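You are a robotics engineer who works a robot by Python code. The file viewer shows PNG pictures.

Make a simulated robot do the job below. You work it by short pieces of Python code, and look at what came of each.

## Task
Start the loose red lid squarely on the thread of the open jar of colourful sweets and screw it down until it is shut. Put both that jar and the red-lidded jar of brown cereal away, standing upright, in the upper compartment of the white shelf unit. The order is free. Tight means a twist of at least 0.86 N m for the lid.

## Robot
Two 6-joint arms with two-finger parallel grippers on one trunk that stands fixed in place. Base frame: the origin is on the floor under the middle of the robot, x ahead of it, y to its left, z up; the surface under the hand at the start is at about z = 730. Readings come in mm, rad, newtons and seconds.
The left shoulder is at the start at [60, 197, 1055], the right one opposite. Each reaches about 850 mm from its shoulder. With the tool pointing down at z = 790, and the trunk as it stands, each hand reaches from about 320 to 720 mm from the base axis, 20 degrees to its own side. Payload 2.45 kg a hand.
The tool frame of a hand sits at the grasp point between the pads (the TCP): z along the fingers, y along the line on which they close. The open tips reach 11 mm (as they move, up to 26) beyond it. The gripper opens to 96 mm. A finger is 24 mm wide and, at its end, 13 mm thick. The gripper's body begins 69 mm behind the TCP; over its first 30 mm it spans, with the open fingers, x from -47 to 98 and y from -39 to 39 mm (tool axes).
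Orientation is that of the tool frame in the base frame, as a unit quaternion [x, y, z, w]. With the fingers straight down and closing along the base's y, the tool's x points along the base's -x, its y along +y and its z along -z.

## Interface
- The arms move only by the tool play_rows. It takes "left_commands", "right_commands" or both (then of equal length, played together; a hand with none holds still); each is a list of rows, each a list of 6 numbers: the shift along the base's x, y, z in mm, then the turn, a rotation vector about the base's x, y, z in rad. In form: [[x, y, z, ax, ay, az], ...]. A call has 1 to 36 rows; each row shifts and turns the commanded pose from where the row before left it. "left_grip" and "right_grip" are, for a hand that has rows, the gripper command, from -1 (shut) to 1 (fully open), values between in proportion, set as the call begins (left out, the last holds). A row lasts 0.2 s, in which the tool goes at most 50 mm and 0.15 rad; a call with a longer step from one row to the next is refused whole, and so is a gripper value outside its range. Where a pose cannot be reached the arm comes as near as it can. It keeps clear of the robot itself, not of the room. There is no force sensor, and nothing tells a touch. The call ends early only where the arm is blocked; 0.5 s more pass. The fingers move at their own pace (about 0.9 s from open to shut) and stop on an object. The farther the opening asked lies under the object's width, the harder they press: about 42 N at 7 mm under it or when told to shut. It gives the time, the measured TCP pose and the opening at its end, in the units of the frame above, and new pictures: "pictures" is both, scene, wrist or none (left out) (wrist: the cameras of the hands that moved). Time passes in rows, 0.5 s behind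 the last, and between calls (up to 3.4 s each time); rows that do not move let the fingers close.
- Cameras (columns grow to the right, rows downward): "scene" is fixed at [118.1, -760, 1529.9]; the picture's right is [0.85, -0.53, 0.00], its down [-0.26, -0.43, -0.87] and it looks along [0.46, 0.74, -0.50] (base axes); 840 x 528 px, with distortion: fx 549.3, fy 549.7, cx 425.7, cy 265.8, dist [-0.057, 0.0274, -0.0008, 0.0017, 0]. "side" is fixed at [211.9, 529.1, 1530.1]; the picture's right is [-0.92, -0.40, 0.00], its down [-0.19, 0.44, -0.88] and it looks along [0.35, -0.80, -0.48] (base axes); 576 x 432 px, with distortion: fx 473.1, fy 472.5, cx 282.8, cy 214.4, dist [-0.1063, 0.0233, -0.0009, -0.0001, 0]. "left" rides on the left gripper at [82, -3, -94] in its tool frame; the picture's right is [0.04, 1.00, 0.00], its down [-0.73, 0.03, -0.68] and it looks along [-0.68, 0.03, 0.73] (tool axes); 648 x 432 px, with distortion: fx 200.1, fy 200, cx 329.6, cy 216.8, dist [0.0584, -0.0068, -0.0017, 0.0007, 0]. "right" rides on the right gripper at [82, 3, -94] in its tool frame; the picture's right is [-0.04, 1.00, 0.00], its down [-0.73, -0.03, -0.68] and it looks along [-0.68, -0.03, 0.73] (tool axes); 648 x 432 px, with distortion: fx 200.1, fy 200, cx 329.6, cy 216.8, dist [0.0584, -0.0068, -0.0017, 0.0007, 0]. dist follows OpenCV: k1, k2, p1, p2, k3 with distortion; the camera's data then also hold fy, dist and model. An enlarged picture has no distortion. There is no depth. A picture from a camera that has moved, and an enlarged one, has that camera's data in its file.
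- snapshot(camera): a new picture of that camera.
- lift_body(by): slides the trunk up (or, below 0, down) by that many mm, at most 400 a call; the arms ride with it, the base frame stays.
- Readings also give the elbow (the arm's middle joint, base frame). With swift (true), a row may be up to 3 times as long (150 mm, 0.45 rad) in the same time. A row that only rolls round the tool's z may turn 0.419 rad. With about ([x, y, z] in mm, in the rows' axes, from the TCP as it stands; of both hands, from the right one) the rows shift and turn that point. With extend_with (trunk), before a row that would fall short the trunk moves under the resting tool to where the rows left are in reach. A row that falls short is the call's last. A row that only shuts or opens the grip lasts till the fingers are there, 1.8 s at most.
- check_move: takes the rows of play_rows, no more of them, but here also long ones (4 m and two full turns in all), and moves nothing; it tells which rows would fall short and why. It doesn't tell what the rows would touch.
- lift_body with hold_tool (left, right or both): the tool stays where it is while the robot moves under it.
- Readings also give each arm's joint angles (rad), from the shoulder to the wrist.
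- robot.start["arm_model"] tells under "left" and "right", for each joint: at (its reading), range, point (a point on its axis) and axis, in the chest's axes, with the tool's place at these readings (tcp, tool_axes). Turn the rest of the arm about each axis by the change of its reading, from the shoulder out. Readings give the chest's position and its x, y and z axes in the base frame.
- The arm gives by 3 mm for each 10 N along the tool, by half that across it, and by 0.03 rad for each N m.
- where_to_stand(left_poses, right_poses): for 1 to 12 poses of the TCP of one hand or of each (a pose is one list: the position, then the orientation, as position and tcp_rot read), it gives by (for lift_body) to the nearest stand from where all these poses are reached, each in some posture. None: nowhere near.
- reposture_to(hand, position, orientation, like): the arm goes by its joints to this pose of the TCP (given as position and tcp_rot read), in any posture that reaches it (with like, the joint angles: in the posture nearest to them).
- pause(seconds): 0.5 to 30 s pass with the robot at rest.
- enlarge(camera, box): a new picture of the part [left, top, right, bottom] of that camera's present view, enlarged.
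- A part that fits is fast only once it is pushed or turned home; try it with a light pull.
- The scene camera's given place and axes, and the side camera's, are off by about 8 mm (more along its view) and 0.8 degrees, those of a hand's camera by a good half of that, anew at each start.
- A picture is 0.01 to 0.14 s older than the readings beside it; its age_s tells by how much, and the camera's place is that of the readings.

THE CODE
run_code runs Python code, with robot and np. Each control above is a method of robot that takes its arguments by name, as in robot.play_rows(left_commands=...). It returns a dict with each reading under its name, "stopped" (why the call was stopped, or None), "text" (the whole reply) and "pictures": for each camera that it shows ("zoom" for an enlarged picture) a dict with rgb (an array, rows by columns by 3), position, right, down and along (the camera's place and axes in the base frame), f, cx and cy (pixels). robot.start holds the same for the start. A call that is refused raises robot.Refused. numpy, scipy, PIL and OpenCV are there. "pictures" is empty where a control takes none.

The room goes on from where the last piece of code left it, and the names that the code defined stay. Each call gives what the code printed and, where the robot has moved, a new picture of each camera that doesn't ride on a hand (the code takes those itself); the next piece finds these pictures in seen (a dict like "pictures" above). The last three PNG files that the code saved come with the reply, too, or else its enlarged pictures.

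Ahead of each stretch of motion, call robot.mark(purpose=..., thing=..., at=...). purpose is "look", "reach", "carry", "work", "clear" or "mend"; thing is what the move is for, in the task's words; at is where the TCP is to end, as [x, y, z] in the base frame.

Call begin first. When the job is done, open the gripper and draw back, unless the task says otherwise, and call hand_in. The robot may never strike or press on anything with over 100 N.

Request:
begin()

```text
The code runs in /workdir/runs/start0.
time_s: 0.0
left_position: [429.9, 91.0, 1278.3]
left_tcp_rot: [0.0, 1.0, -0.001, 0.0]
left_finger_gap: 96.1
left_joint angles: [-0.602, 0.449, 0.0, 0.899, -0.311, 1.979, 0.504]
left_elbow: [206.9, 203.3, 1360.3]
right_position: [472.0, -298.9, 1229.5]
right_tcp_rot: [0.0, 1.0, 0.0, 0.0]
right_finger_gap: 96.1
right_joint angles: [-0.096, 0.344, 0.0, 0.974, -0.361, 1.84, 0.002]
right_elbow: [204.3, -288.5, 1345.0]
trunk travel left (down, up): [-530.0, 60.0]
chest position: [1.1, 0.2, 1053.5]
chest axes: [[1.0, 0.0, -0.0006], [0.0, 1.0, 0.0], [0.0006, 0.0, 1.0]]
at 0 s; pictures: scene, side
```

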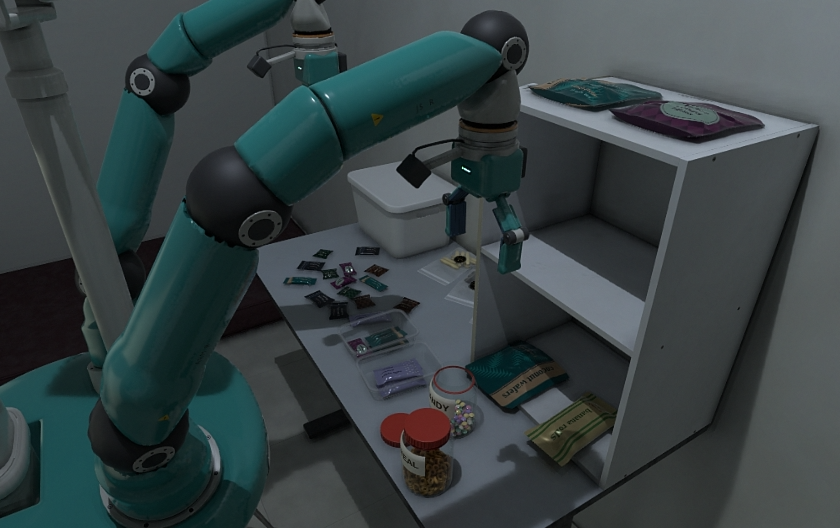

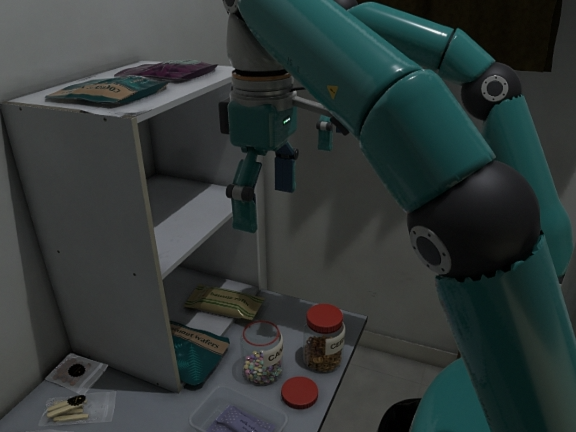

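```python
import json, pprint
pprint.pprint({k:v for k,v in robot.start.items() if k not in ('pictures',)}, width=160)
from PIL import Image
def save(p,name,scale=1):
    im=Image.fromarray(np.asarray(p['rgb']).astype('uint8'))
    if scale!=1: im=im.resize((int(im.width*scale),int(im.height*scale)),Image.LANCZOS)
    im.save(name)
for c,p in robot.start['pictures'].items():
    print(c,{k:v for k,v in p.items() if k!='rgb'})
r=robot.enlarge(camera='scene',box=[360,350,520,510]); zs=r['pictures']['zoom']; print({k:v for k,v in zs.items() if k!='rgb'}, zs['rgb'].shape)
r=robot.enlarge(camera='side',box=[230,290,360,420]); zd=r['pictures']['zoom']; print({k:v for k,v in zd.items() if k!='rgb'}, zd['rgb'].shape)
```

```text
{'arm_model': {'left': {'at': [-0.60249, 0.44838, 0.0, 0.89919, -0.31137, 1.9792, 0.50527],
                        'axis': [[-0.0005, 0.3429, 0.9394],
                                 [0.5669, 0.774, -0.2822],
                                 [0.0, 0.0, 0.0],
                                 [0.5669, 0.774, -0.2822],
                                 [-0.8033, 0.4432, -0.3979],
                                 [0.4836, 0.8753, -0.0013],
                                 [-0.0001, 0.0015, 1.0]],
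                        'point': [[59.5, 143.0, -147.0],
                                  [59.4, 197.2, 1.5],
                                  [95.2, 205.1, 95.0],
                                  [205.2, 201.1, 305.0],
                                  [272.0, 176.7, 372.3],
                                  [427.8, 90.7, 449.4],
                                  [427.8, 90.6, 379.4]],
                        'range': [[-2.25147, 2.25147],
                                  [-1.46608, 2.05949],
                                  [0.0, 0.0],
                                  [0.03491, 2.56563],
                                  [-2.86234, 2.86234],
                                  [-2.00713, 2.00713],
                                  [-3.00197, 3.00197]],
                        'slides': [False, False, False, False, False, False, False],
                        'tcp': [427.8, 90.4, 227.8],
                        'tool_axes': [[-1.0, -0.0004, -0.0001], [-0.0004, 1.0, -0.0015], [0.0001, -0.0015, -1.0]]},
               'right': {'at': [-0.09669, 0.34453, 0.0, 0.97424, -0.36146, 1.84028, 0.00262],
                         'axis': [[0.0005, 0.3429, -0.9394],
                                  [-0.0967, 0.935, 0.3412],
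                                  [0.0, 0.0, 0.0],
                                  [-0.0967, 0.935, 0.3412],
                                  [0.9638, 0.0023, 0.2668],
                                  [-0.0025, 1.0, 0.0005],
                                  [0.0006, 0.0005, -1.0]],
                         'point': [[59.5, -143.0, -147.0],
                                   [59.4, -197.2, 1.5],
                                   [93.1, -226.5, 91.5],
                                   [205.1, -287.8, 291.2],
                                   [284.2, -300.2, 347.5],
                                   [471.1, -299.8, 399.3],
                                   [471.1, -299.7, 329.3]],
                         'range': [[-2.25147, 2.25147],
                                   [-1.46608, 2.05949],
                                   [0.0, 0.0],
                                   [0.03491, 2.56563],
                                   [-2.86234, 2.86234],
                                   [-2.00713, 2.00713],
                                   [-3.00197, 3.00197]],
                         'slides': [False, False, False, False, False, False, False],
                         'tcp': [471.2, -299.7, 177.7],
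                         'tool_axes': [[-1.0, 0.0001, -0.0006], [0.0001, 1.0, 0.0005], [0.0006, 0.0005, -1.0]]}},
 'chest axes': [[1.0, 0.0, -0.0006], [0.0, 1.0, 0.0], [0.0006, 0.0, 1.0]],
 'chest position': [1.1, 0.2, 1053.5],
 'left_elbow': [206.9, 203.3, 1360.3],
 'left_finger_gap': 96.1,
 'left_joint angles': [-0.602, 0.449, 0.0, 0.899, -0.311, 1.979, 0.504],
 'left_position': [429.9, 91.0, 1278.3],
 'left_tcp_rot': [0.0, 1.0, -0.001, 0.0],
 'right_elbow': [204.3, -288.5, 1345.0],
 'right_finger_gap': 96.1,
 'right_joint angles': [-0.096, 0.344, 0.0, 0.974, -0.361, 1.84, 0.002],
 'right_position': [472.0, -298.9, 1229.5],
 'right_tcp_rot': [0.0, 1.0, 0.0, 0.0],
 'stopped': None,
 'text': 'time_s: 0.0\n'
         'left_position: [429.9, 91.0, 1278.3]\n'
         'left_tcp_rot: [0.0, 1.0, -0.001, 0.0]\n'
         'left_finger_gap: 96.1\n'
         'left_joint angles: [-0.602, 0.449, 0.0, 0.899, -0.311, 1.979, 0.504]\n'
         'left_elbow: [206.9, 203.3, 1360.3]\n'
         'right_position: [472.0, -298.9, 1229.5]\n'
         'right_tcp_rot: [0.0, 1.0, 0.0, 0.0]\n'
         'right_finger_gap: 96.1\n'
         'right_joint angles: [-0.096, 0.344, 0.0, 0.974, -0.361, 1.84, 0.002]\n'
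         'right_elbow: [204.3, -288.5, 1345.0]\n'
         'trunk travel left (down, up): [-530.0, 60.0]\n'
         'chest position: [1.1, 0.2, 1053.5]\n'
         'chest axes: [[1.0, 0.0, -0.0006], [0.0, 1.0, 0.0], [0.0006, 0.0, 1.0]]',
 'time_s': 0.0,
 'trunk travel left (down, up)': [-530.0, 60.0]}
scene {'position': array([ 118.1, -760. , 1529.9]), 'right': array([ 0.8497, -0.5273,  0.    ]), 'down': array([-0.2644, -0.426 , -0.8652]), 'along': array([ 0.4562,  0.7351, -0.5014]), 'f': 549.3, 'cx': 425.7, 'cy': 265.8, 'fy': 549.7, 'dist': array([-0.057 ,  0.0274, -0.0008,  0.0017,  0.    ]), 'model': 'radial', 'age_s': 0.046}
right {'position': array([ 391. , -298. , 1323.1]), 'right': array([4.020e-02, 9.992e-01, 2.000e-04]), 'down': array([ 0.734 , -0.0297,  0.6785]), 'along': array([ 0.678 , -0.0272, -0.7346]), 'f': 200.1, 'cx': 329.6, 'cy': 216.8, 'fy': 200.0, 'dist': array([ 0.0584, -0.0068, -0.0017,  0.0007,  0.    ]), 'model': 'radial', 'age_s': 0.022}
left {'position': array([ 345.8,   86.7, 1372.4]), 'right': array([-0.0409,  0.9992, -0.0019]), 'down': array([0.7342, 0.0313, 0.6782]), 'along': array([ 0.6777,  0.0263, -0.7349]), 'f': 200.1, 'cx': 329.6, 'cy': 216.8, 'fy': 200.0, 'dist': array([ 0.0584, -0.0068, -0.0017,  0.0007,  0.    ]), 'model': 'radial', 'age_s': 0.029}
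side {'position': array([ 211.9,  529.1, 1530.1]), 'right': array([-0.9151, -0.4032,  0.    ]), 'down': array([-0.1928,  0.4376, -0.8783]), 'along': array([ 0.3541, -0.8037, -0.4782]), 'f': 473.1, 'cx': 282.8, 'cy': 214.4, 'fy': 472.5, 'dist': array([-1.063e-01,  2.330e-02, -9.000e-04, -1.000e-04,  0.000e+00]), 'model': 'radial', 'age_s': 0.019}
{'position': array([ 118.1, -760. , 1529.9]), 'right': array([ 0.8497, -0.5273,  0.    ]), 'down': array([-0.2644, -0.426 , -0.8652]), 'along': array([ 0.4562,  0.7351, -0.5014]), 'f': 1773.9, 'cx': 373.9, 'cy': -272.3, 'age_s': 0.046} (526, 840, 3)
{'position': array([ 211.9,  529.1, 1530.1]), 'right': array([-0.9151, -0.4032,  0.    ]), 'down': array([-0.1928,  0.4376, -0.8783]), 'along': array([ 0.3541, -0.8037, -0.4782]), 'f': 1524.9, 'cx': 247.3, 'cy': -245.0, 'age_s': 0.019} (435, 576, 3)
at 0 s; pictures: 002_zoom.png, 003_zoom.png
```

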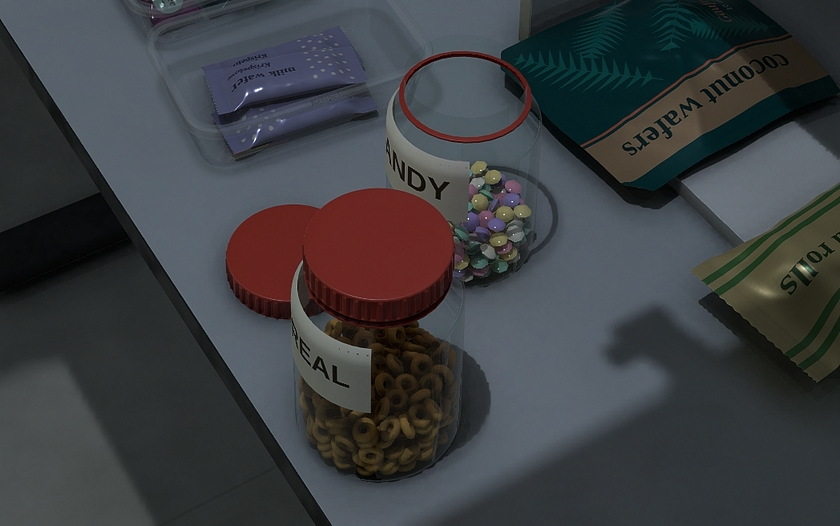

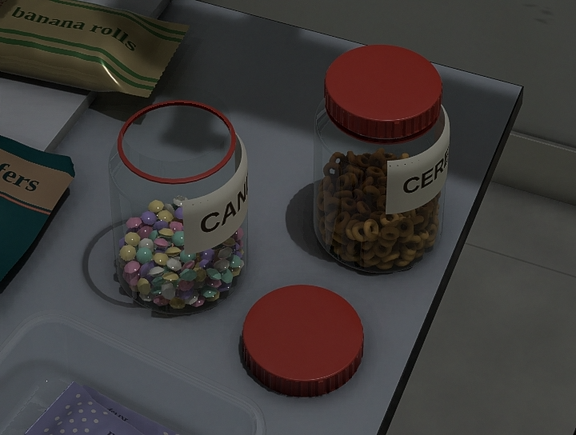

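```python
S=robot.start['pictures']
save(S['right'],'r0.png',2); save(S['left'],'l0.png',2); save(S['scene'],'s0.png',2)
```

```text
at 0 s; pictures: r0.png, l0.png, s0.png
```

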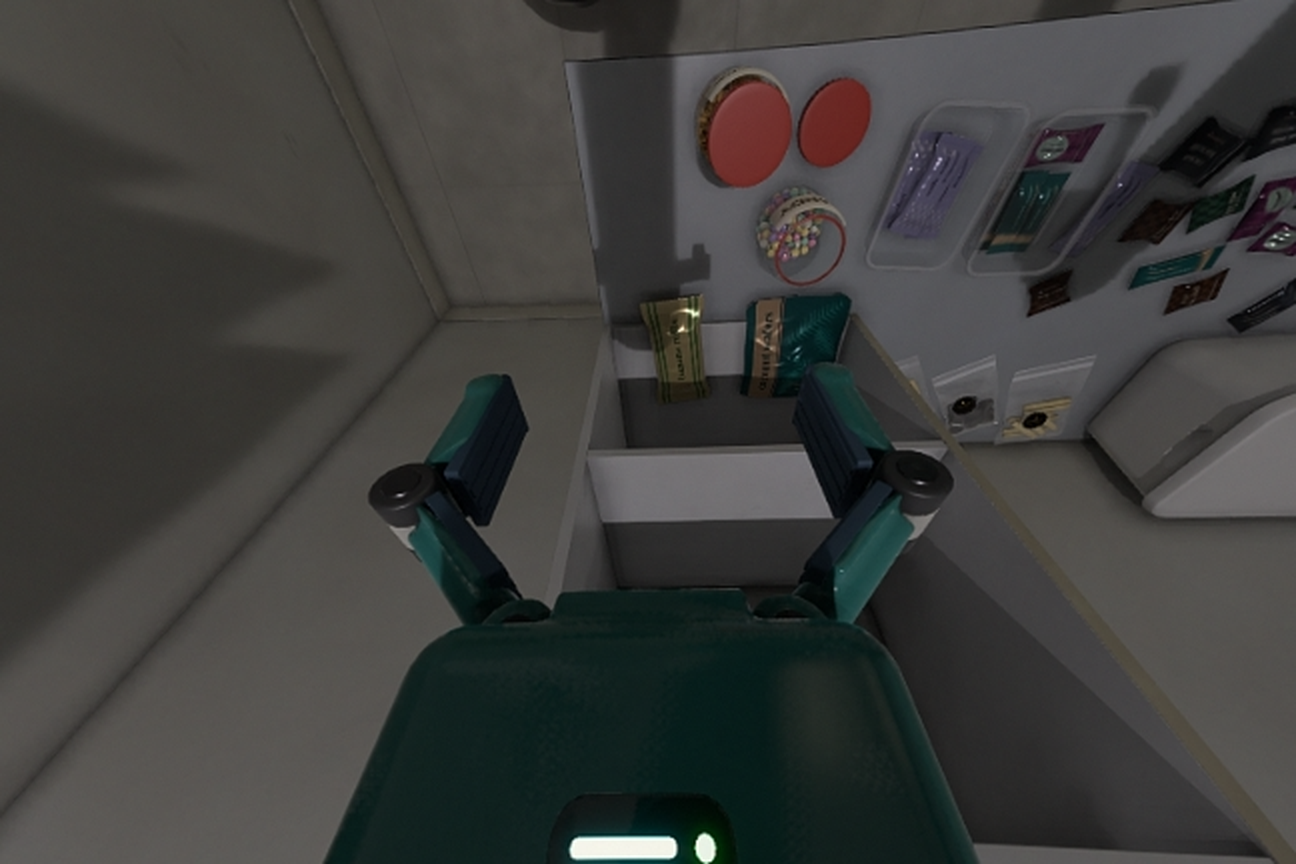

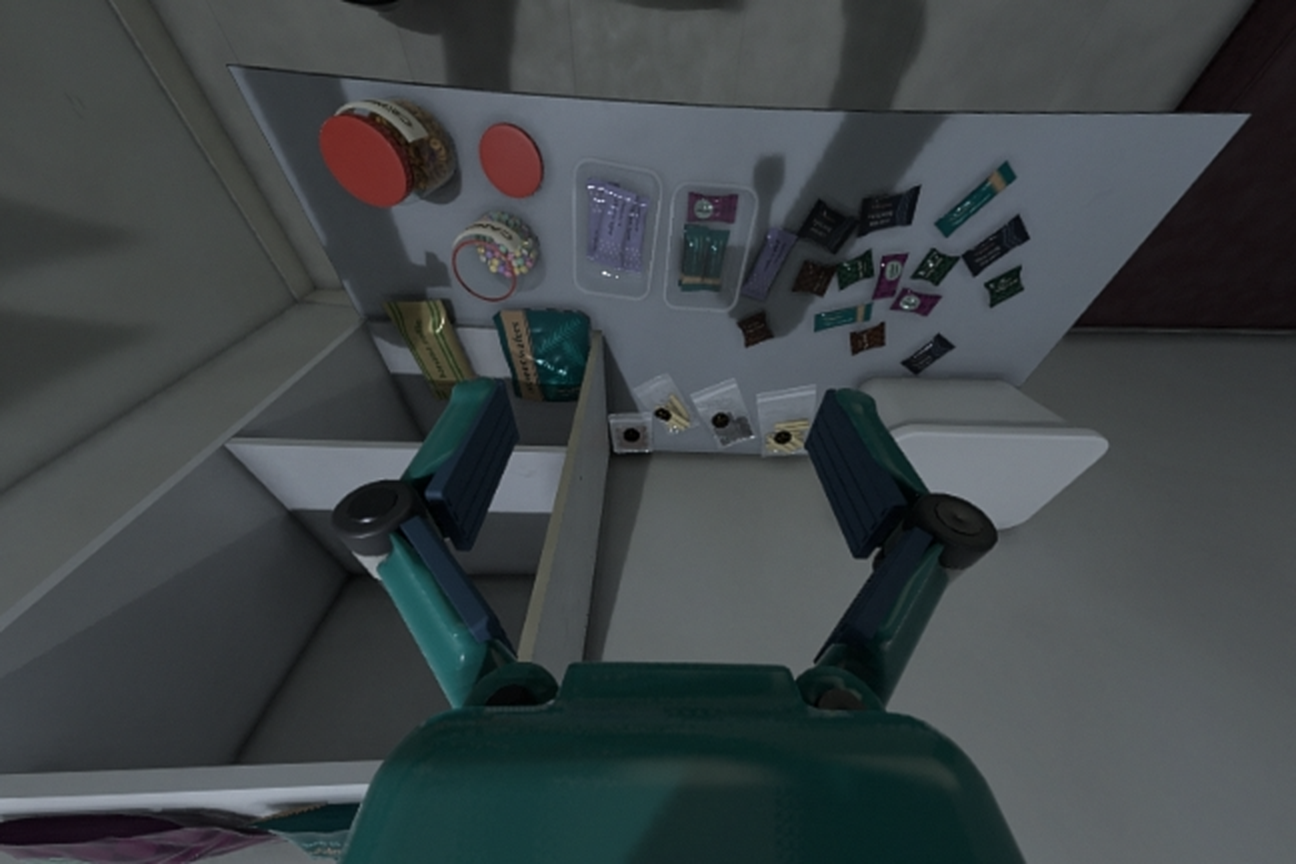

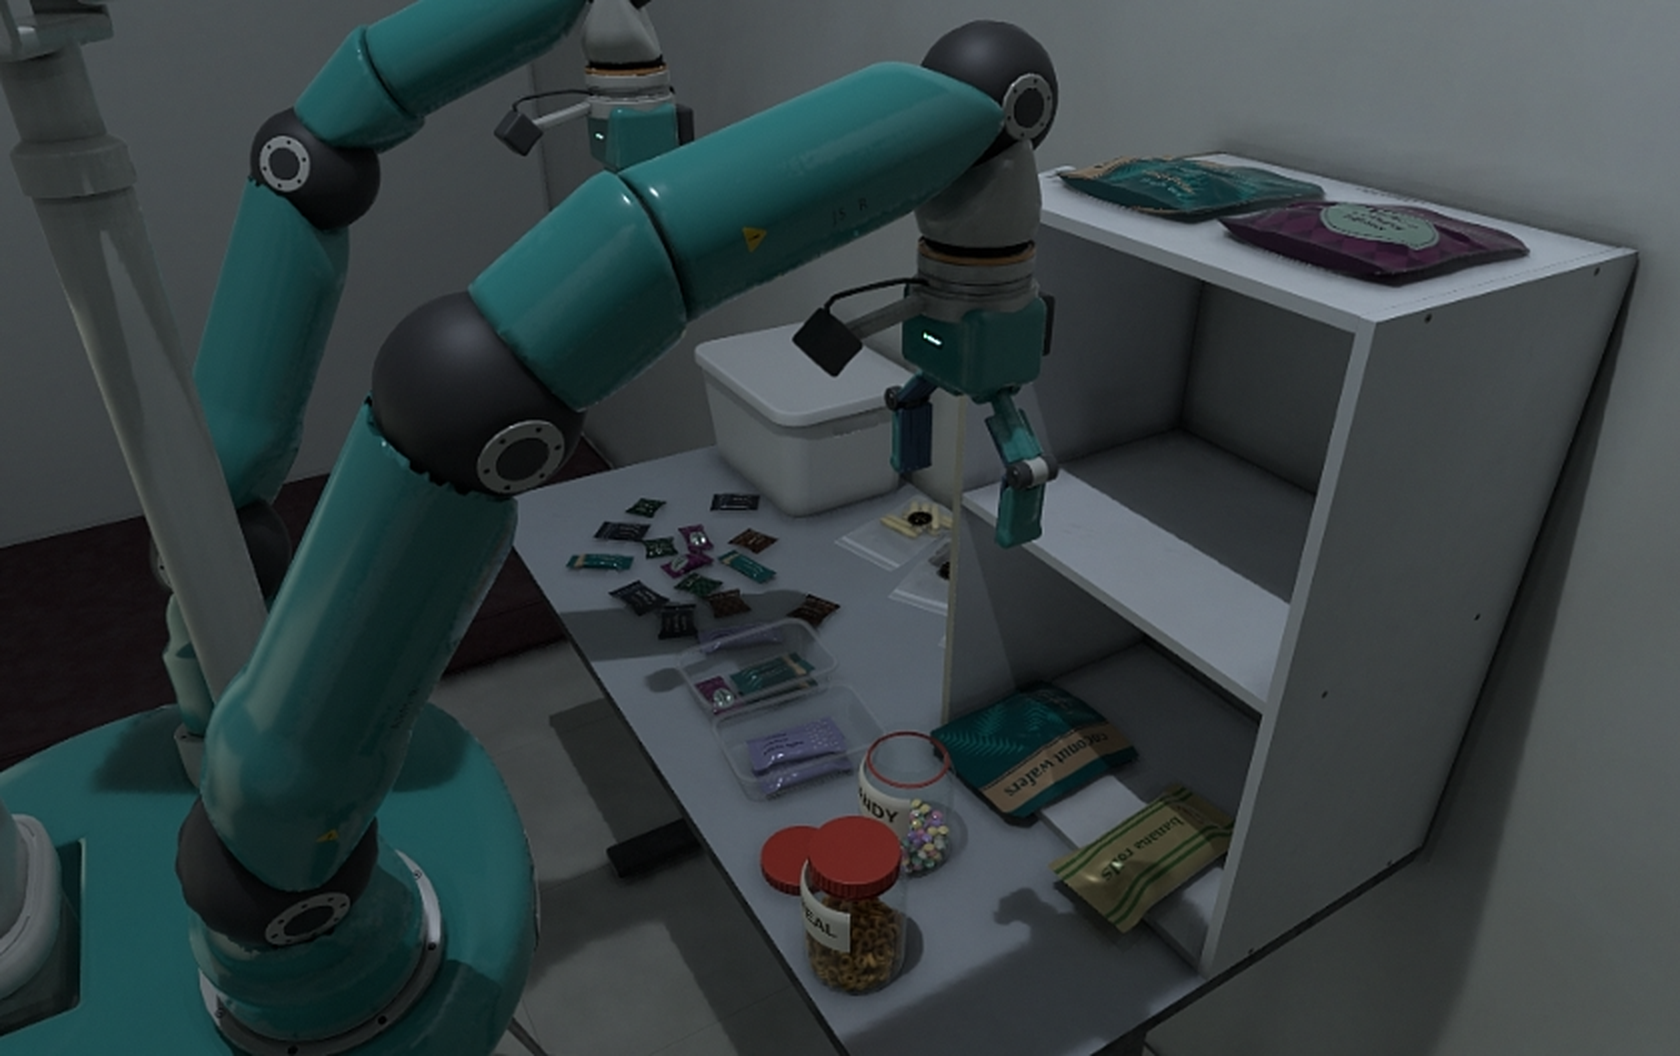

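```python
import cv2
from scipy.spatial.transform import Rotation as Rot
from scipy.optimize import least_squares
def camR(p): return np.array([p['right'],p['down'],p['along']],float)
def K(p): return np.array([[p['f'],0,p['cx']],[0,p.get('fy',p['f']),p['cy']],[0,0,1.]])
def D(p): return np.array(p.get('dist',np.zeros(5)),float)
def proj(p,X):
    X=np.atleast_2d(np.array(X,float)); Xc=(X-p['position'])@camR(p).T
    uv,_=cv2.projectPoints(Xc,np.zeros(3),np.zeros(3),K(p),D(p)); return uv.reshape(-1,2)
def ray(p,uv):
    uv=np.atleast_2d(np.array(uv,float))
    n=cv2.undistortPointsIter(uv.reshape(-1,1,2),K(p),D(p),None,None,(3,100,1e-9)).reshape(-1,2)
    d=np.c_[n,np.ones(len(n))]@camR(p); return d/np.linalg.norm(d,axis=1,keepdims=True)
def onz(p,uv,z):
    d=ray(p,uv); t=(z-p['position'][2])/d[:,2]; return p['position']+d*t[:,None]
def tri(obs):
    A=np.zeros((3,3));b=np.zeros(3)
    for p,uv in obs:
        d=ray(p,uv)[0]; M=np.eye(3)-np.outer(d,d); A+=M;b+=M@p['position']
    X=np.linalg.solve(A,b)
    return X,[round(float(np.linalg.norm(np.cross(X-p['position'],ray(p,uv)[0]))),1) for p,uv in obs]
np.set_printoptions(precision=2,suppress=True,linewidth=160)
print('lid top',tri([(zd,(303,333)),(S['right'],(835/2,122/2)),(S['left'],(511/2,160/2))]))
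print('cereal top',tri([(zs,(378,244)),(zd,(383,83)),(S['right'],(749/2,134/2)),(S['left'],(366/2,160/2))]))
print('cereal top',tri([(zs,(378,244)),(zd,(383,83))]))
print('candy top',tri([(zs,(465,96)),(zd,(177,141)),(S['right'],(811/2,248/2)),(S['left'],(485/2,268/2))]))
print('candy top',tri([(zs,(465,96)),(zd,(177,141))]))
print('table corner',tri([(zd,(523,86)),(S['right'],(566/2,61/2)),(S['left'],(228/2,65/2))]))
zr=robot.enlarge(camera='right',box=[330,20,480,170])['pictures']['zoom']
zl=robot.enlarge(camera='left',box=[150,30,300,170])['pictures']['zoom']
print({k:v for k,v in zr.items() if k!='rgb'}); print({k:v for k,v in zl.items() if k!='rgb'})
```

```text
lid top (array([ 456.15, -103.35,  741.95]), [4.0, 3.8, 1.8])
cereal top (array([ 448.81, -218.55,  860.59]), [7.4, 4.9, 0.9, 4.3])
cereal top (array([ 449.62, -220.6 ,  861.93]), [5.9, 5.9])
candy top (array([ 558.38, -133.9 ,  841.21]), [8.6, 4.5, 1.4, 3.9])
candy top (array([ 560.08, -136.63,  842.09]), [6.2, 6.2])
table corner (array([ 392.18, -397.5 ,  736.16]), [6.1, 6.4, 0.3])
{'position': array([ 391. , -298. , 1323.1]), 'right': array([0.04, 1.  , 0.  ]), 'down': array([ 0.73, -0.03,  0.68]), 'along': array([ 0.68, -0.03, -0.73]), 'f': 613.6, 'cx': 100.5, 'cy': 574.4, 'age_s': 0.022}
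{'position': array([ 345.8,   86.7, 1372.4]), 'right': array([-0.04,  1.  , -0.  ]), 'down': array([0.73, 0.03, 0.68]), 'along': array([ 0.68,  0.03, -0.73]), 'f': 653.1, 'cx': 651.9, 'cy': 582.1, 'age_s': 0.029}
at 0 s; pictures: 004_zoom.png, 005_zoom.png
```

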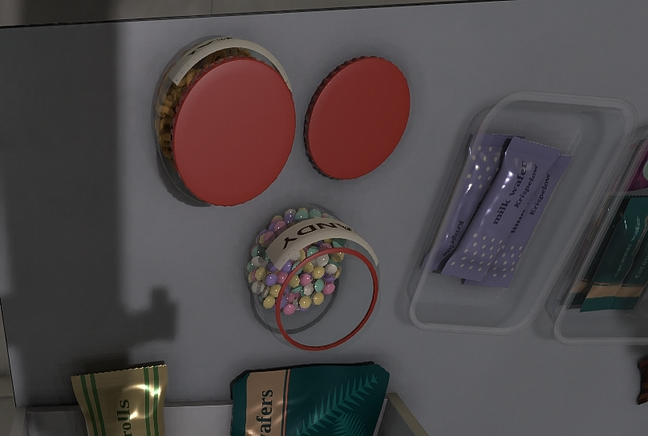

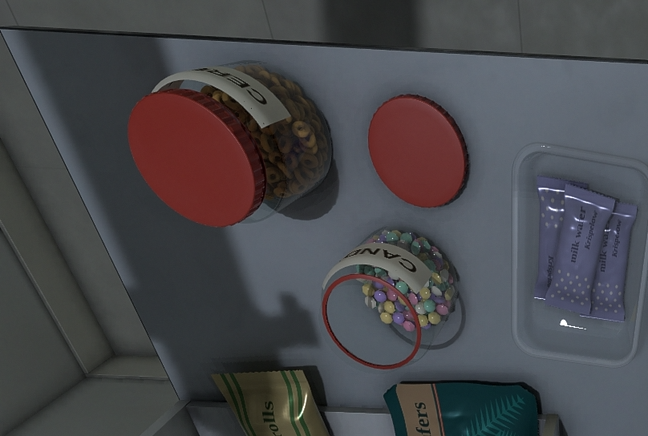

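```python
Z={}
def zoom(name,cam,box):
    p=robot.enlarge(camera=cam,box=box)['pictures']['zoom']; Z[name]=p; return p
def bright(p,name,g=0.65,scale=1):
    a=(np.asarray(p['rgb']).astype(float)/255)**g*255
    im=Image.fromarray(a.astype('uint8'))
    if scale!=1: im=im.resize((int(im.width*scale),int(im.height*scale)),Image.LANCZOS)
    im.save(name)
zoom('s_top','scene',[500,50,840,260]); zoom('s_mid','scene',[430,170,700,400]); zoom('s_bot','scene',[440,340,740,528])
bright(Z['s_top'],'a.png');bright(Z['s_mid'],'b.png');bright(Z['s_bot'],'c.png')
```

```text
at 0 s; pictures: a.png, b.png, c.png
```

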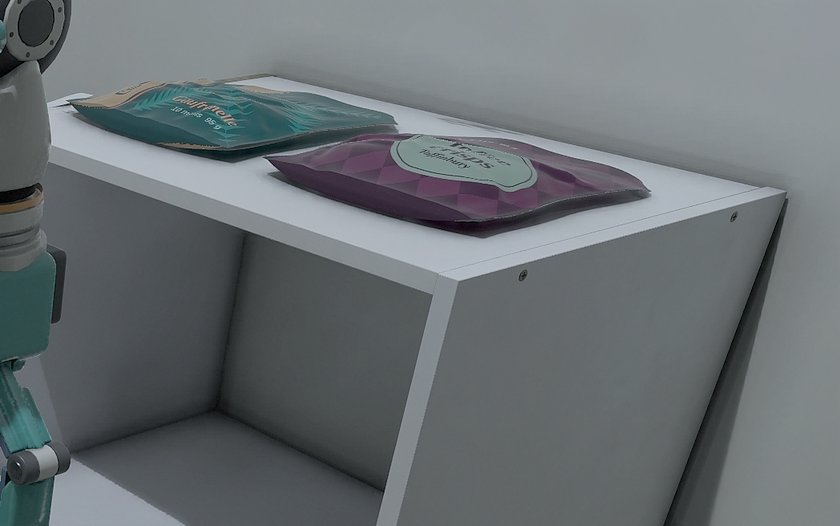

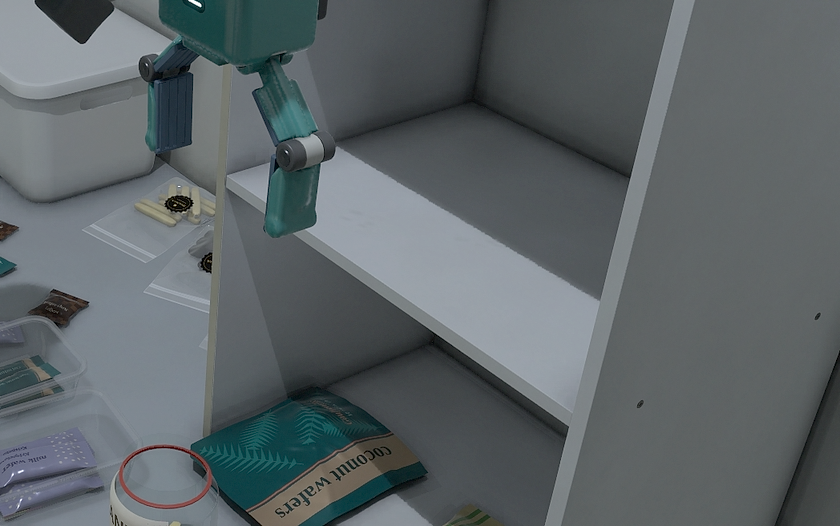

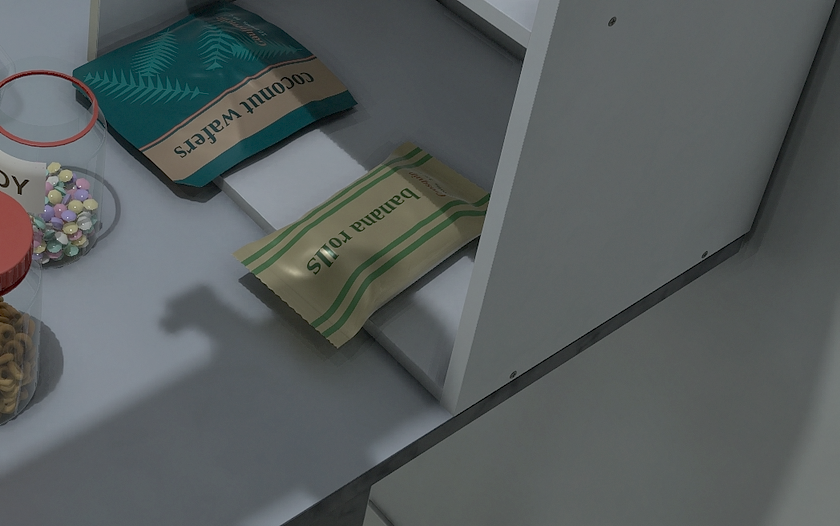

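```python
zoom('d_top','side',[0,40,280,250]); zoom('d_mid','side',[120,150,320,300]); zoom('d_bot','side',[130,250,380,432])
bright(Z['d_top'],'a.png',scale=1.5);bright(Z['d_mid'],'b.png',scale=1.5);bright(Z['d_bot'],'c.png',scale=1.5)
```

```text
at 0 s; pictures: a.png, b.png, c.png
```

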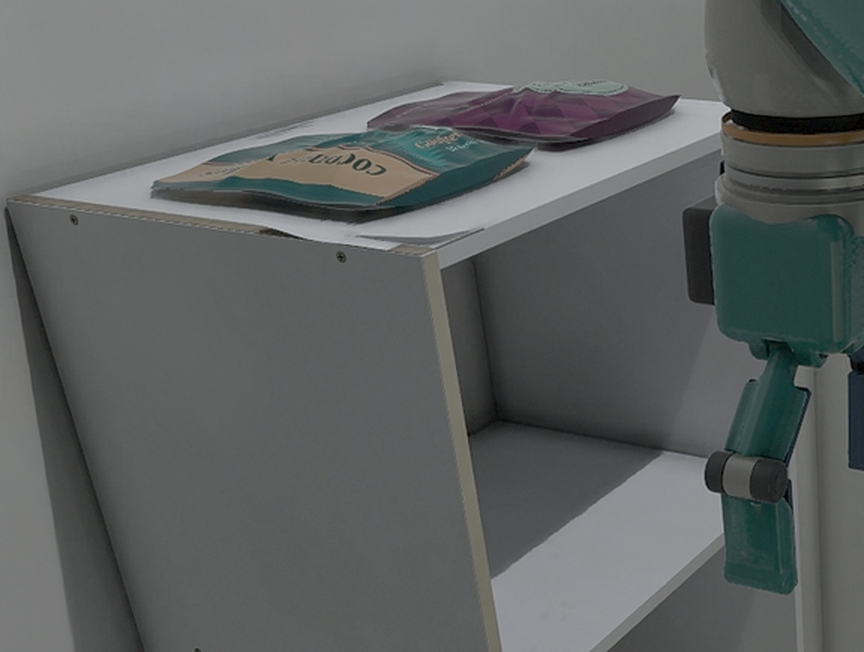

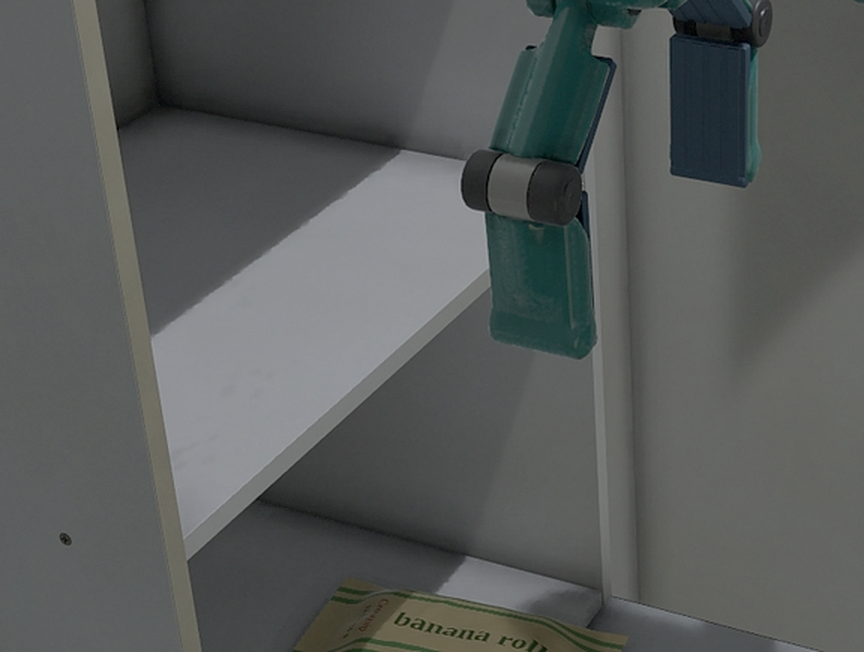

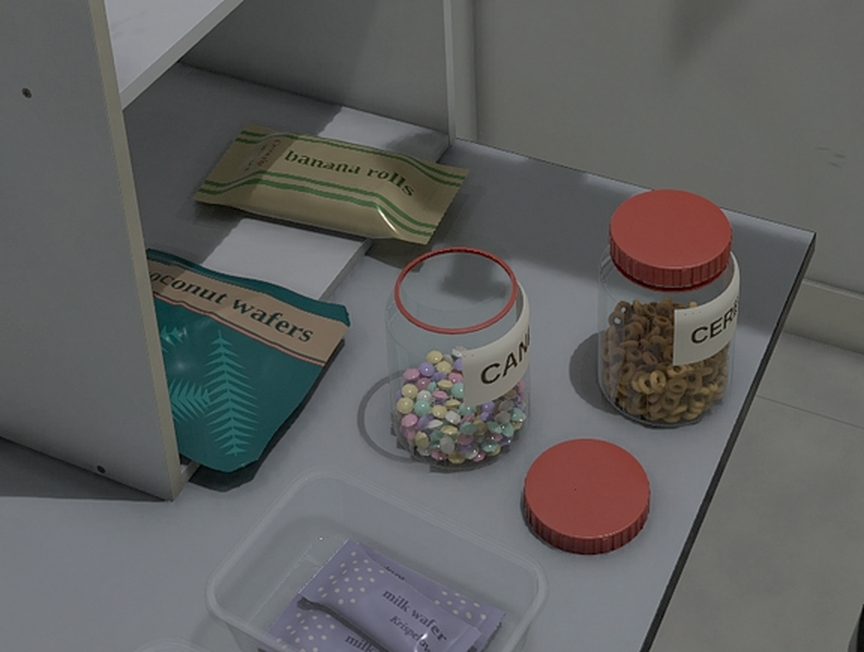

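```python
zoom('r_sh','right',[270,140,500,310]); zoom('l_sh','left',[90,130,330,300]); zoom('r_f','right',[170,170,490,340])
bright(Z['r_sh'],'a.png',scale=2);bright(Z['l_sh'],'b.png',scale=2);bright(Z['r_f'],'c.png',scale=2)
```

```text
at 0 s; pictures: a.png, b.png, c.png
```

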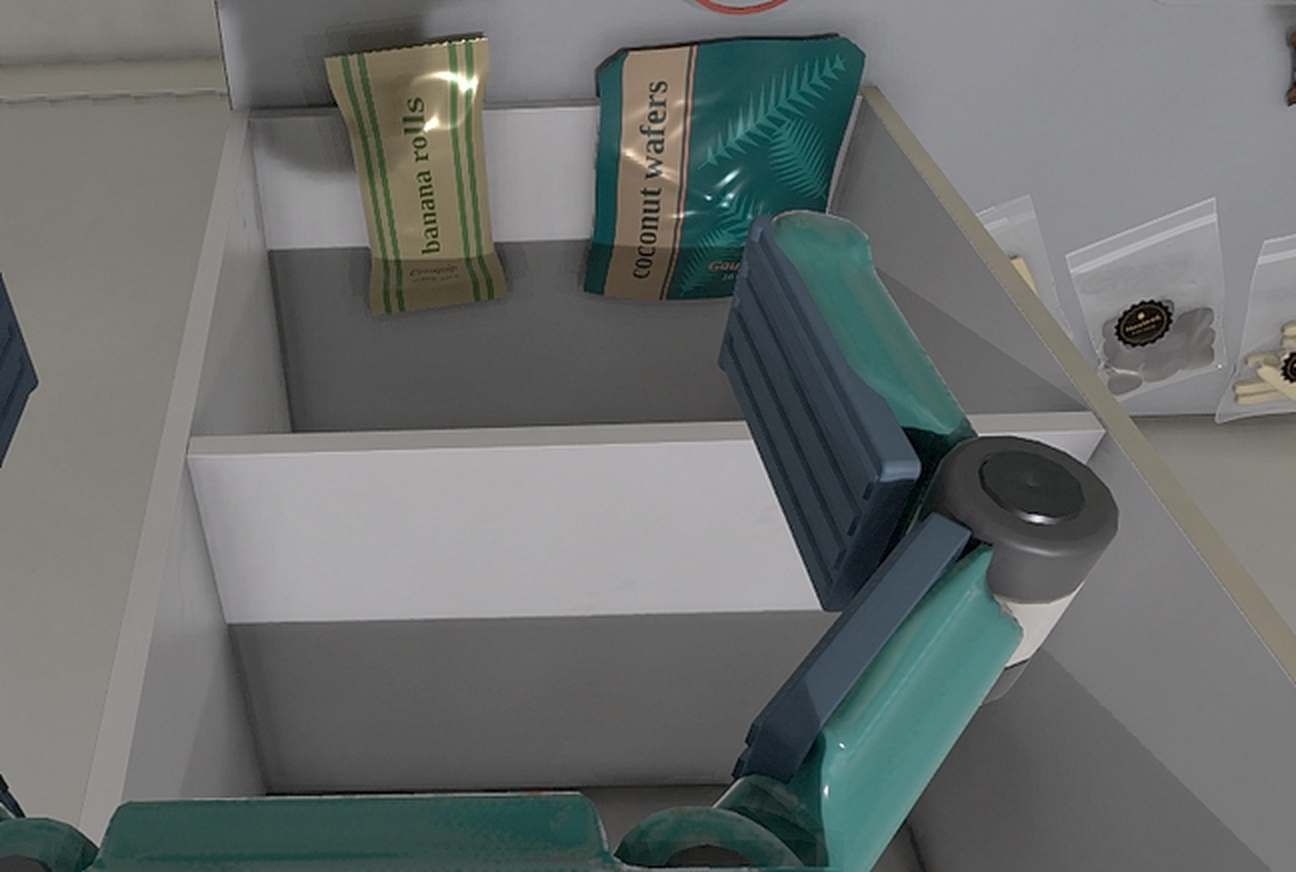

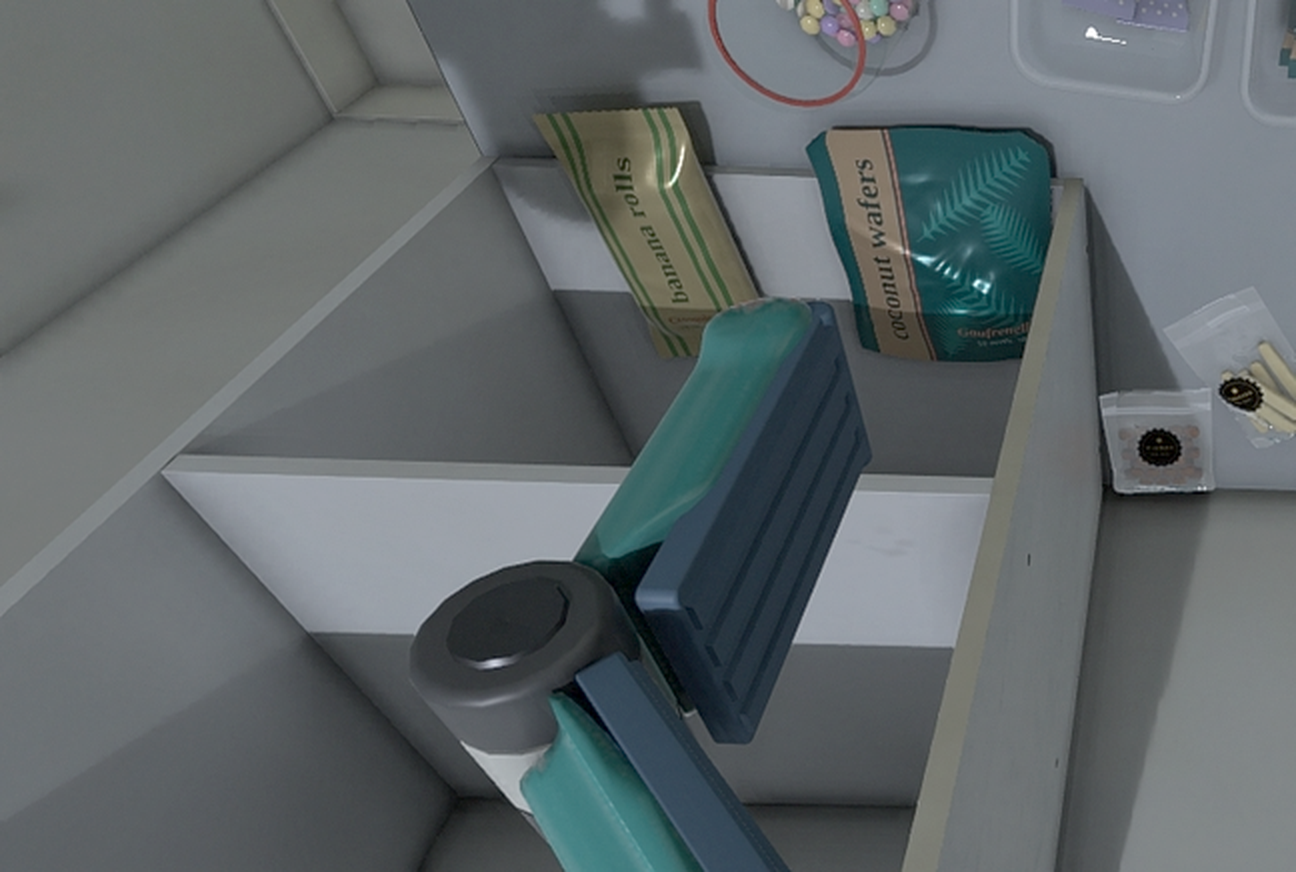

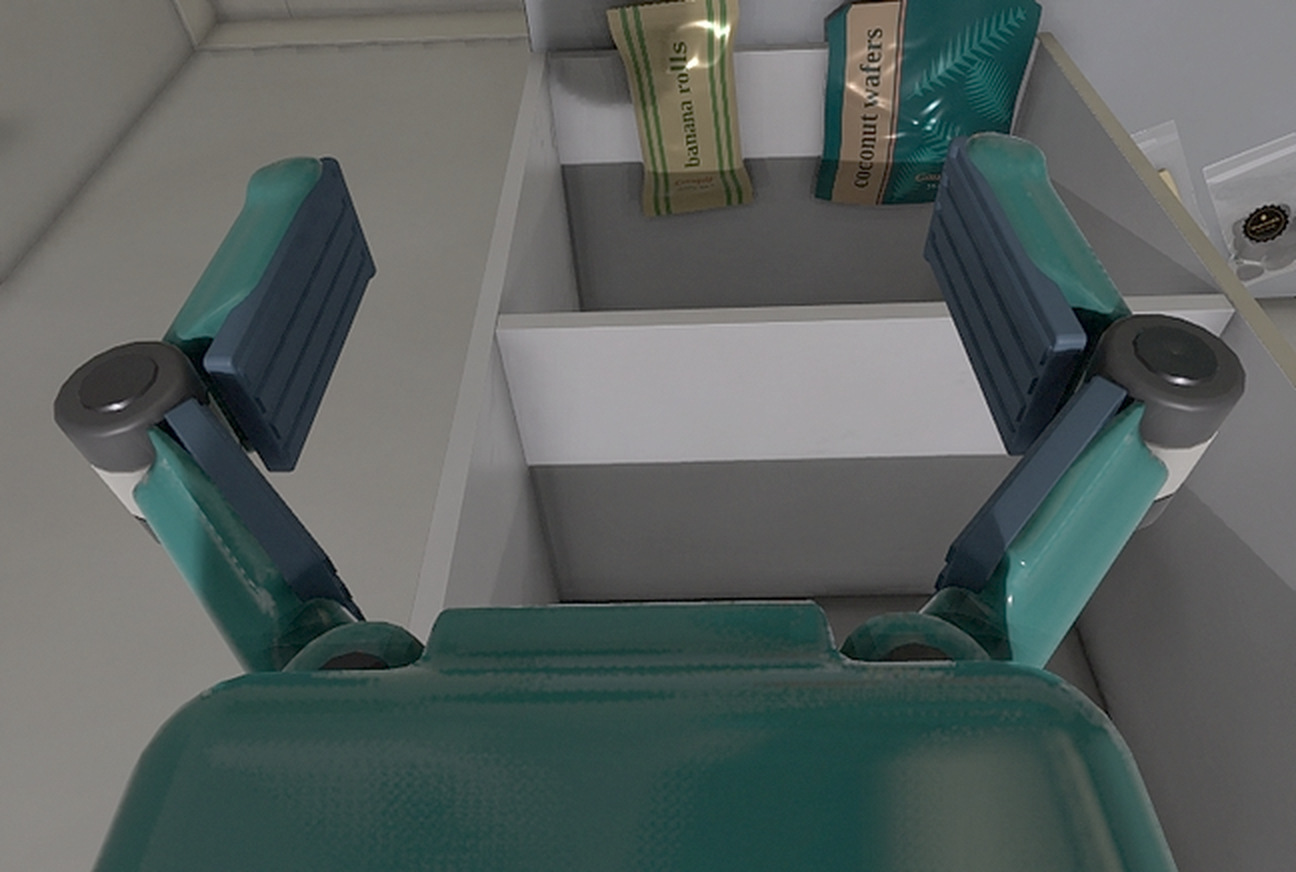

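```python
zoom('l_f','left',[150,170,510,370]); zoom('s_rf','scene',[430,180,550,285]); zoom('d_lf','side',[215,130,345,240])
bright(Z['l_f'],'a.png',scale=2);bright(Z['s_rf'],'b.png',scale=1.5);bright(Z['d_lf'],'c.png',scale=2)
```

```text
at 0 s; pictures: a.png, b.png, c.png
```

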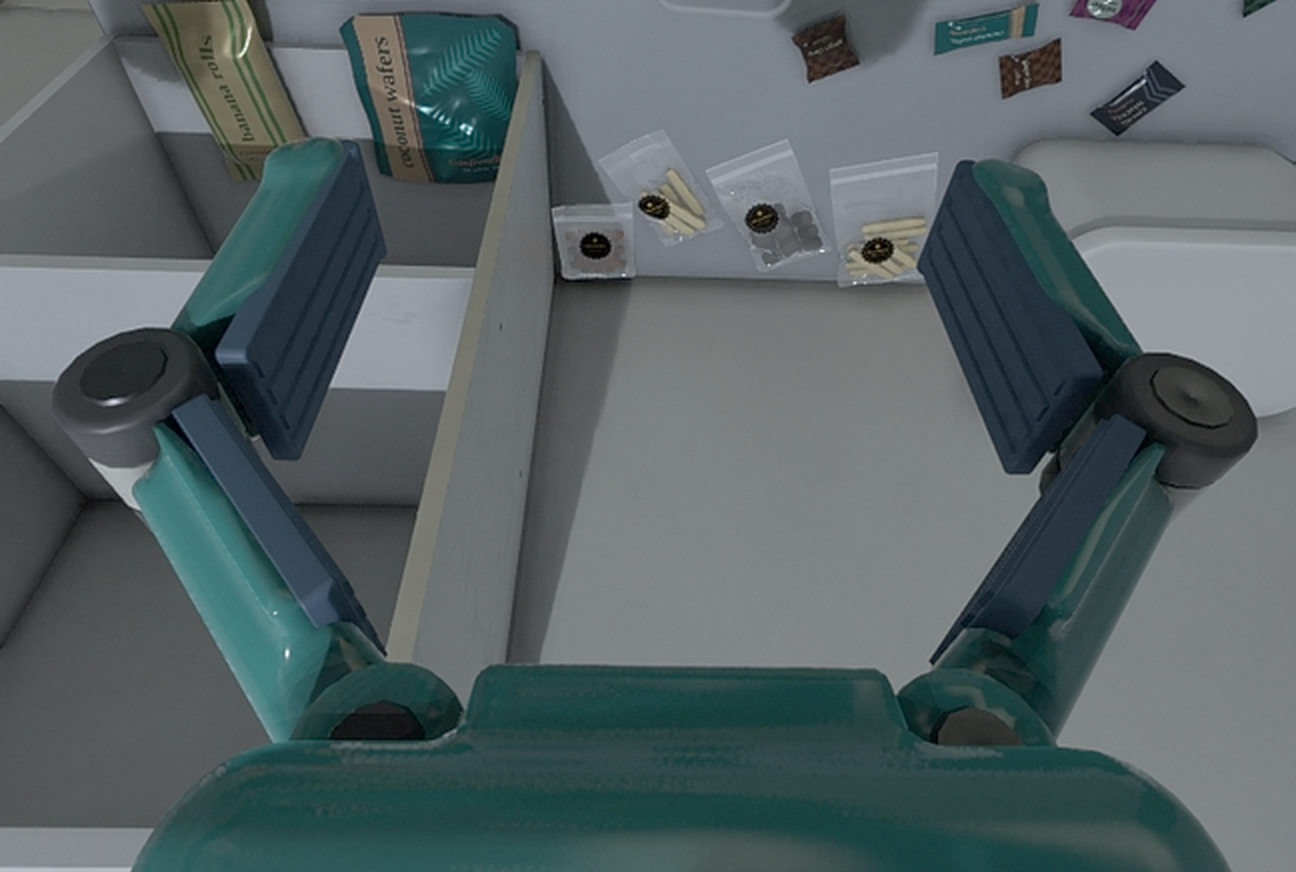

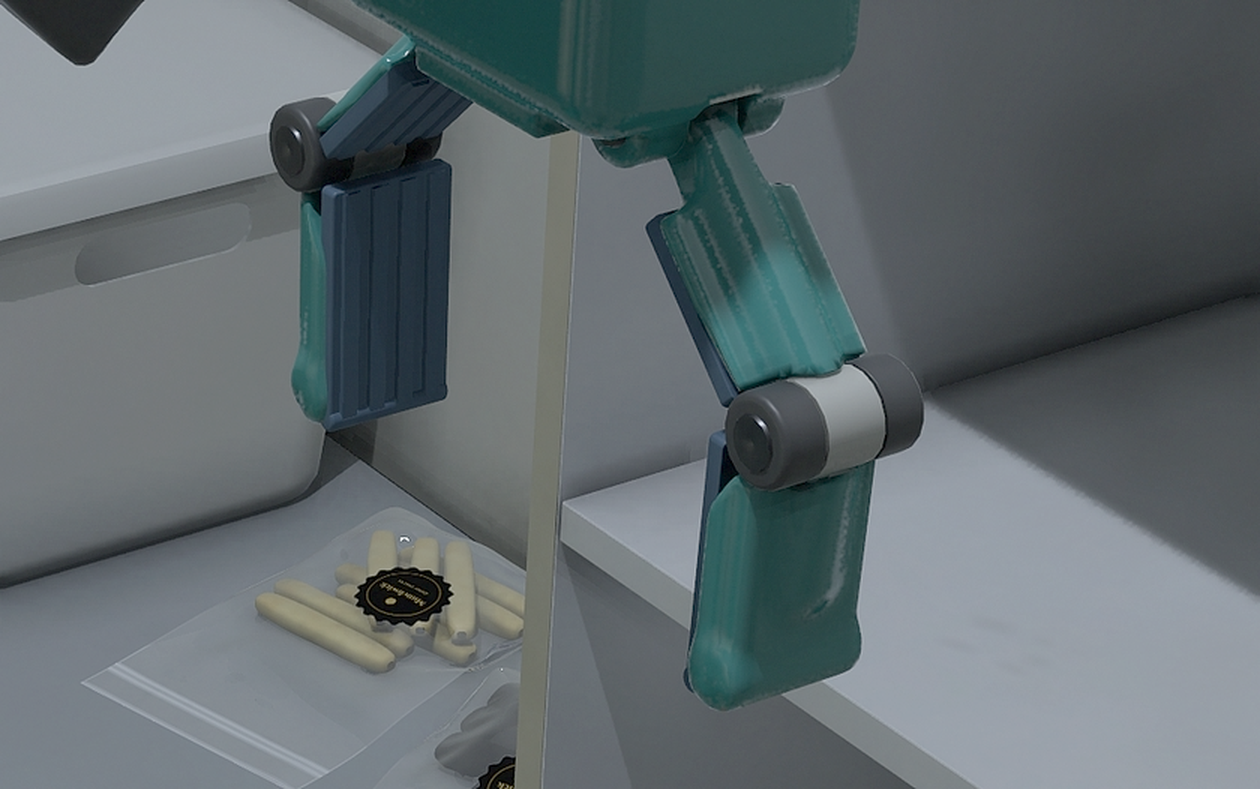

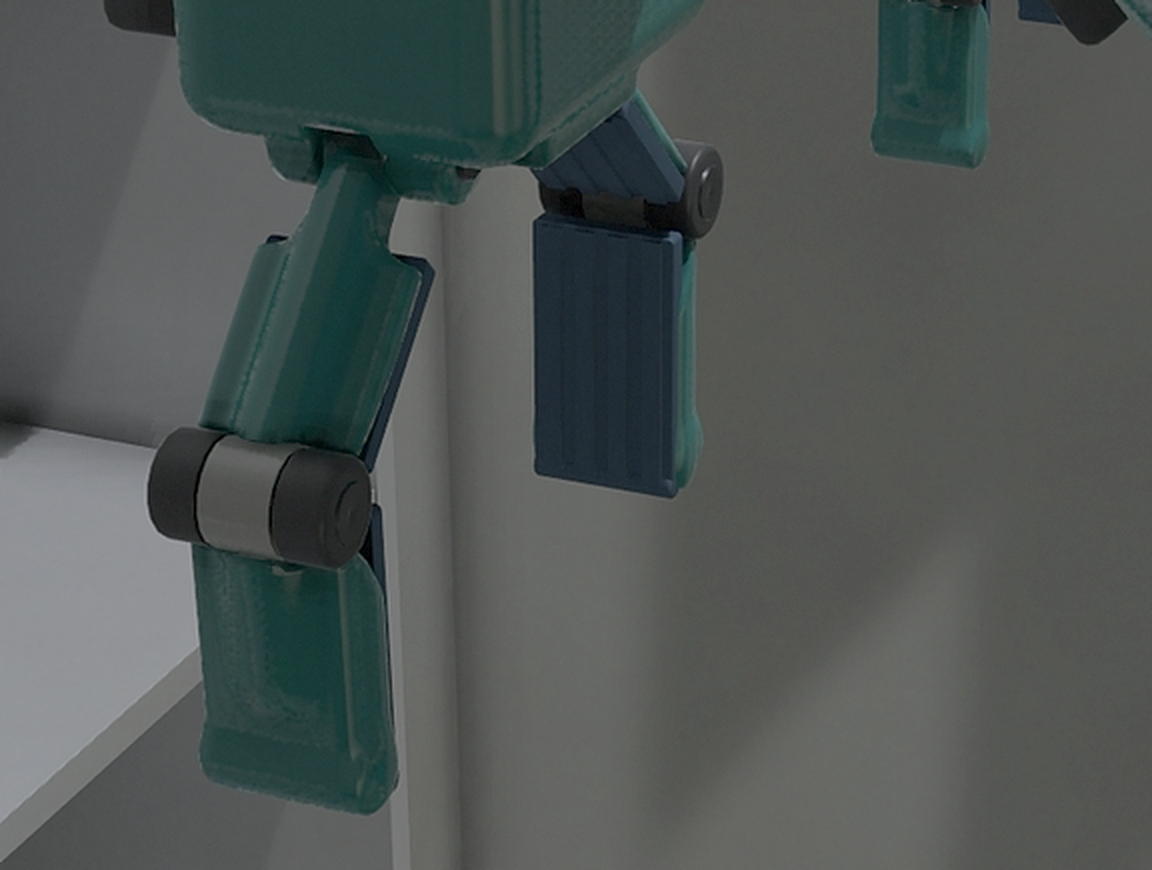

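```python
Z['zs']=zs;Z['zd']=zd;Z['zr']=zr;Z['zl']=zl
def redmask(p,up=3,th=0.5):
    a=np.asarray(p['rgb']).astype(np.float32)
    a=cv2.GaussianBlur(a,(0,0),0.7)
    a=cv2.resize(a,None,fx=up,fy=up,interpolation=cv2.INTER_CUBIC)
    R,G,B=a[...,0],a[...,1],a[...,2]
    s=(R-np.maximum(G,B))/(R+8)
    m=(s>0.33)&(np.abs(G-B)<0.16*R+3)
    return m.astype(np.uint8)
def contours(p,up=3,minA=1500):
    m=redmask(p,up)
    m=cv2.morphologyEx(m,cv2.MORPH_CLOSE,np.ones((5,5),np.uint8))
    cs,_=cv2.findContours(m,cv2.RETR_EXTERNAL,cv2.CHAIN_APPROX_NONE)
    return [((c[:,0,:]+0.5)/up-0.5) for c in cs if cv2.contourArea(cv2.convexHull(c))>minA*up*up]
ims=[]
CT={}
for n in ['zs','zd','zr','zl']:
    cs=contours(Z[n]); CT[n]=cs
    im=np.ascontiguousarray((np.asarray(Z[n]['rgb'])/255.)**0.65*255).astype('uint8')
    for i,c in enumerate(cs):
        for q in c[::3]: im[int(round(q[1])),int(round(q[0]))]=(0,255,0)
        cv2.putText(im,str(i),tuple(int(v) for v in c.mean(0)),0,0.8,(255,255,0),2)
    pad=np.zeros((530,840,3),'uint8'); pad[:im.shape[0],:im.shape[1]]=im; ims.append(pad)
Image.fromarray(np.vstack([np.hstack(ims[:2]),np.hstack(ims[2:])])).save('a.png')
```

```text
at 0 s; pictures: a.png
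```

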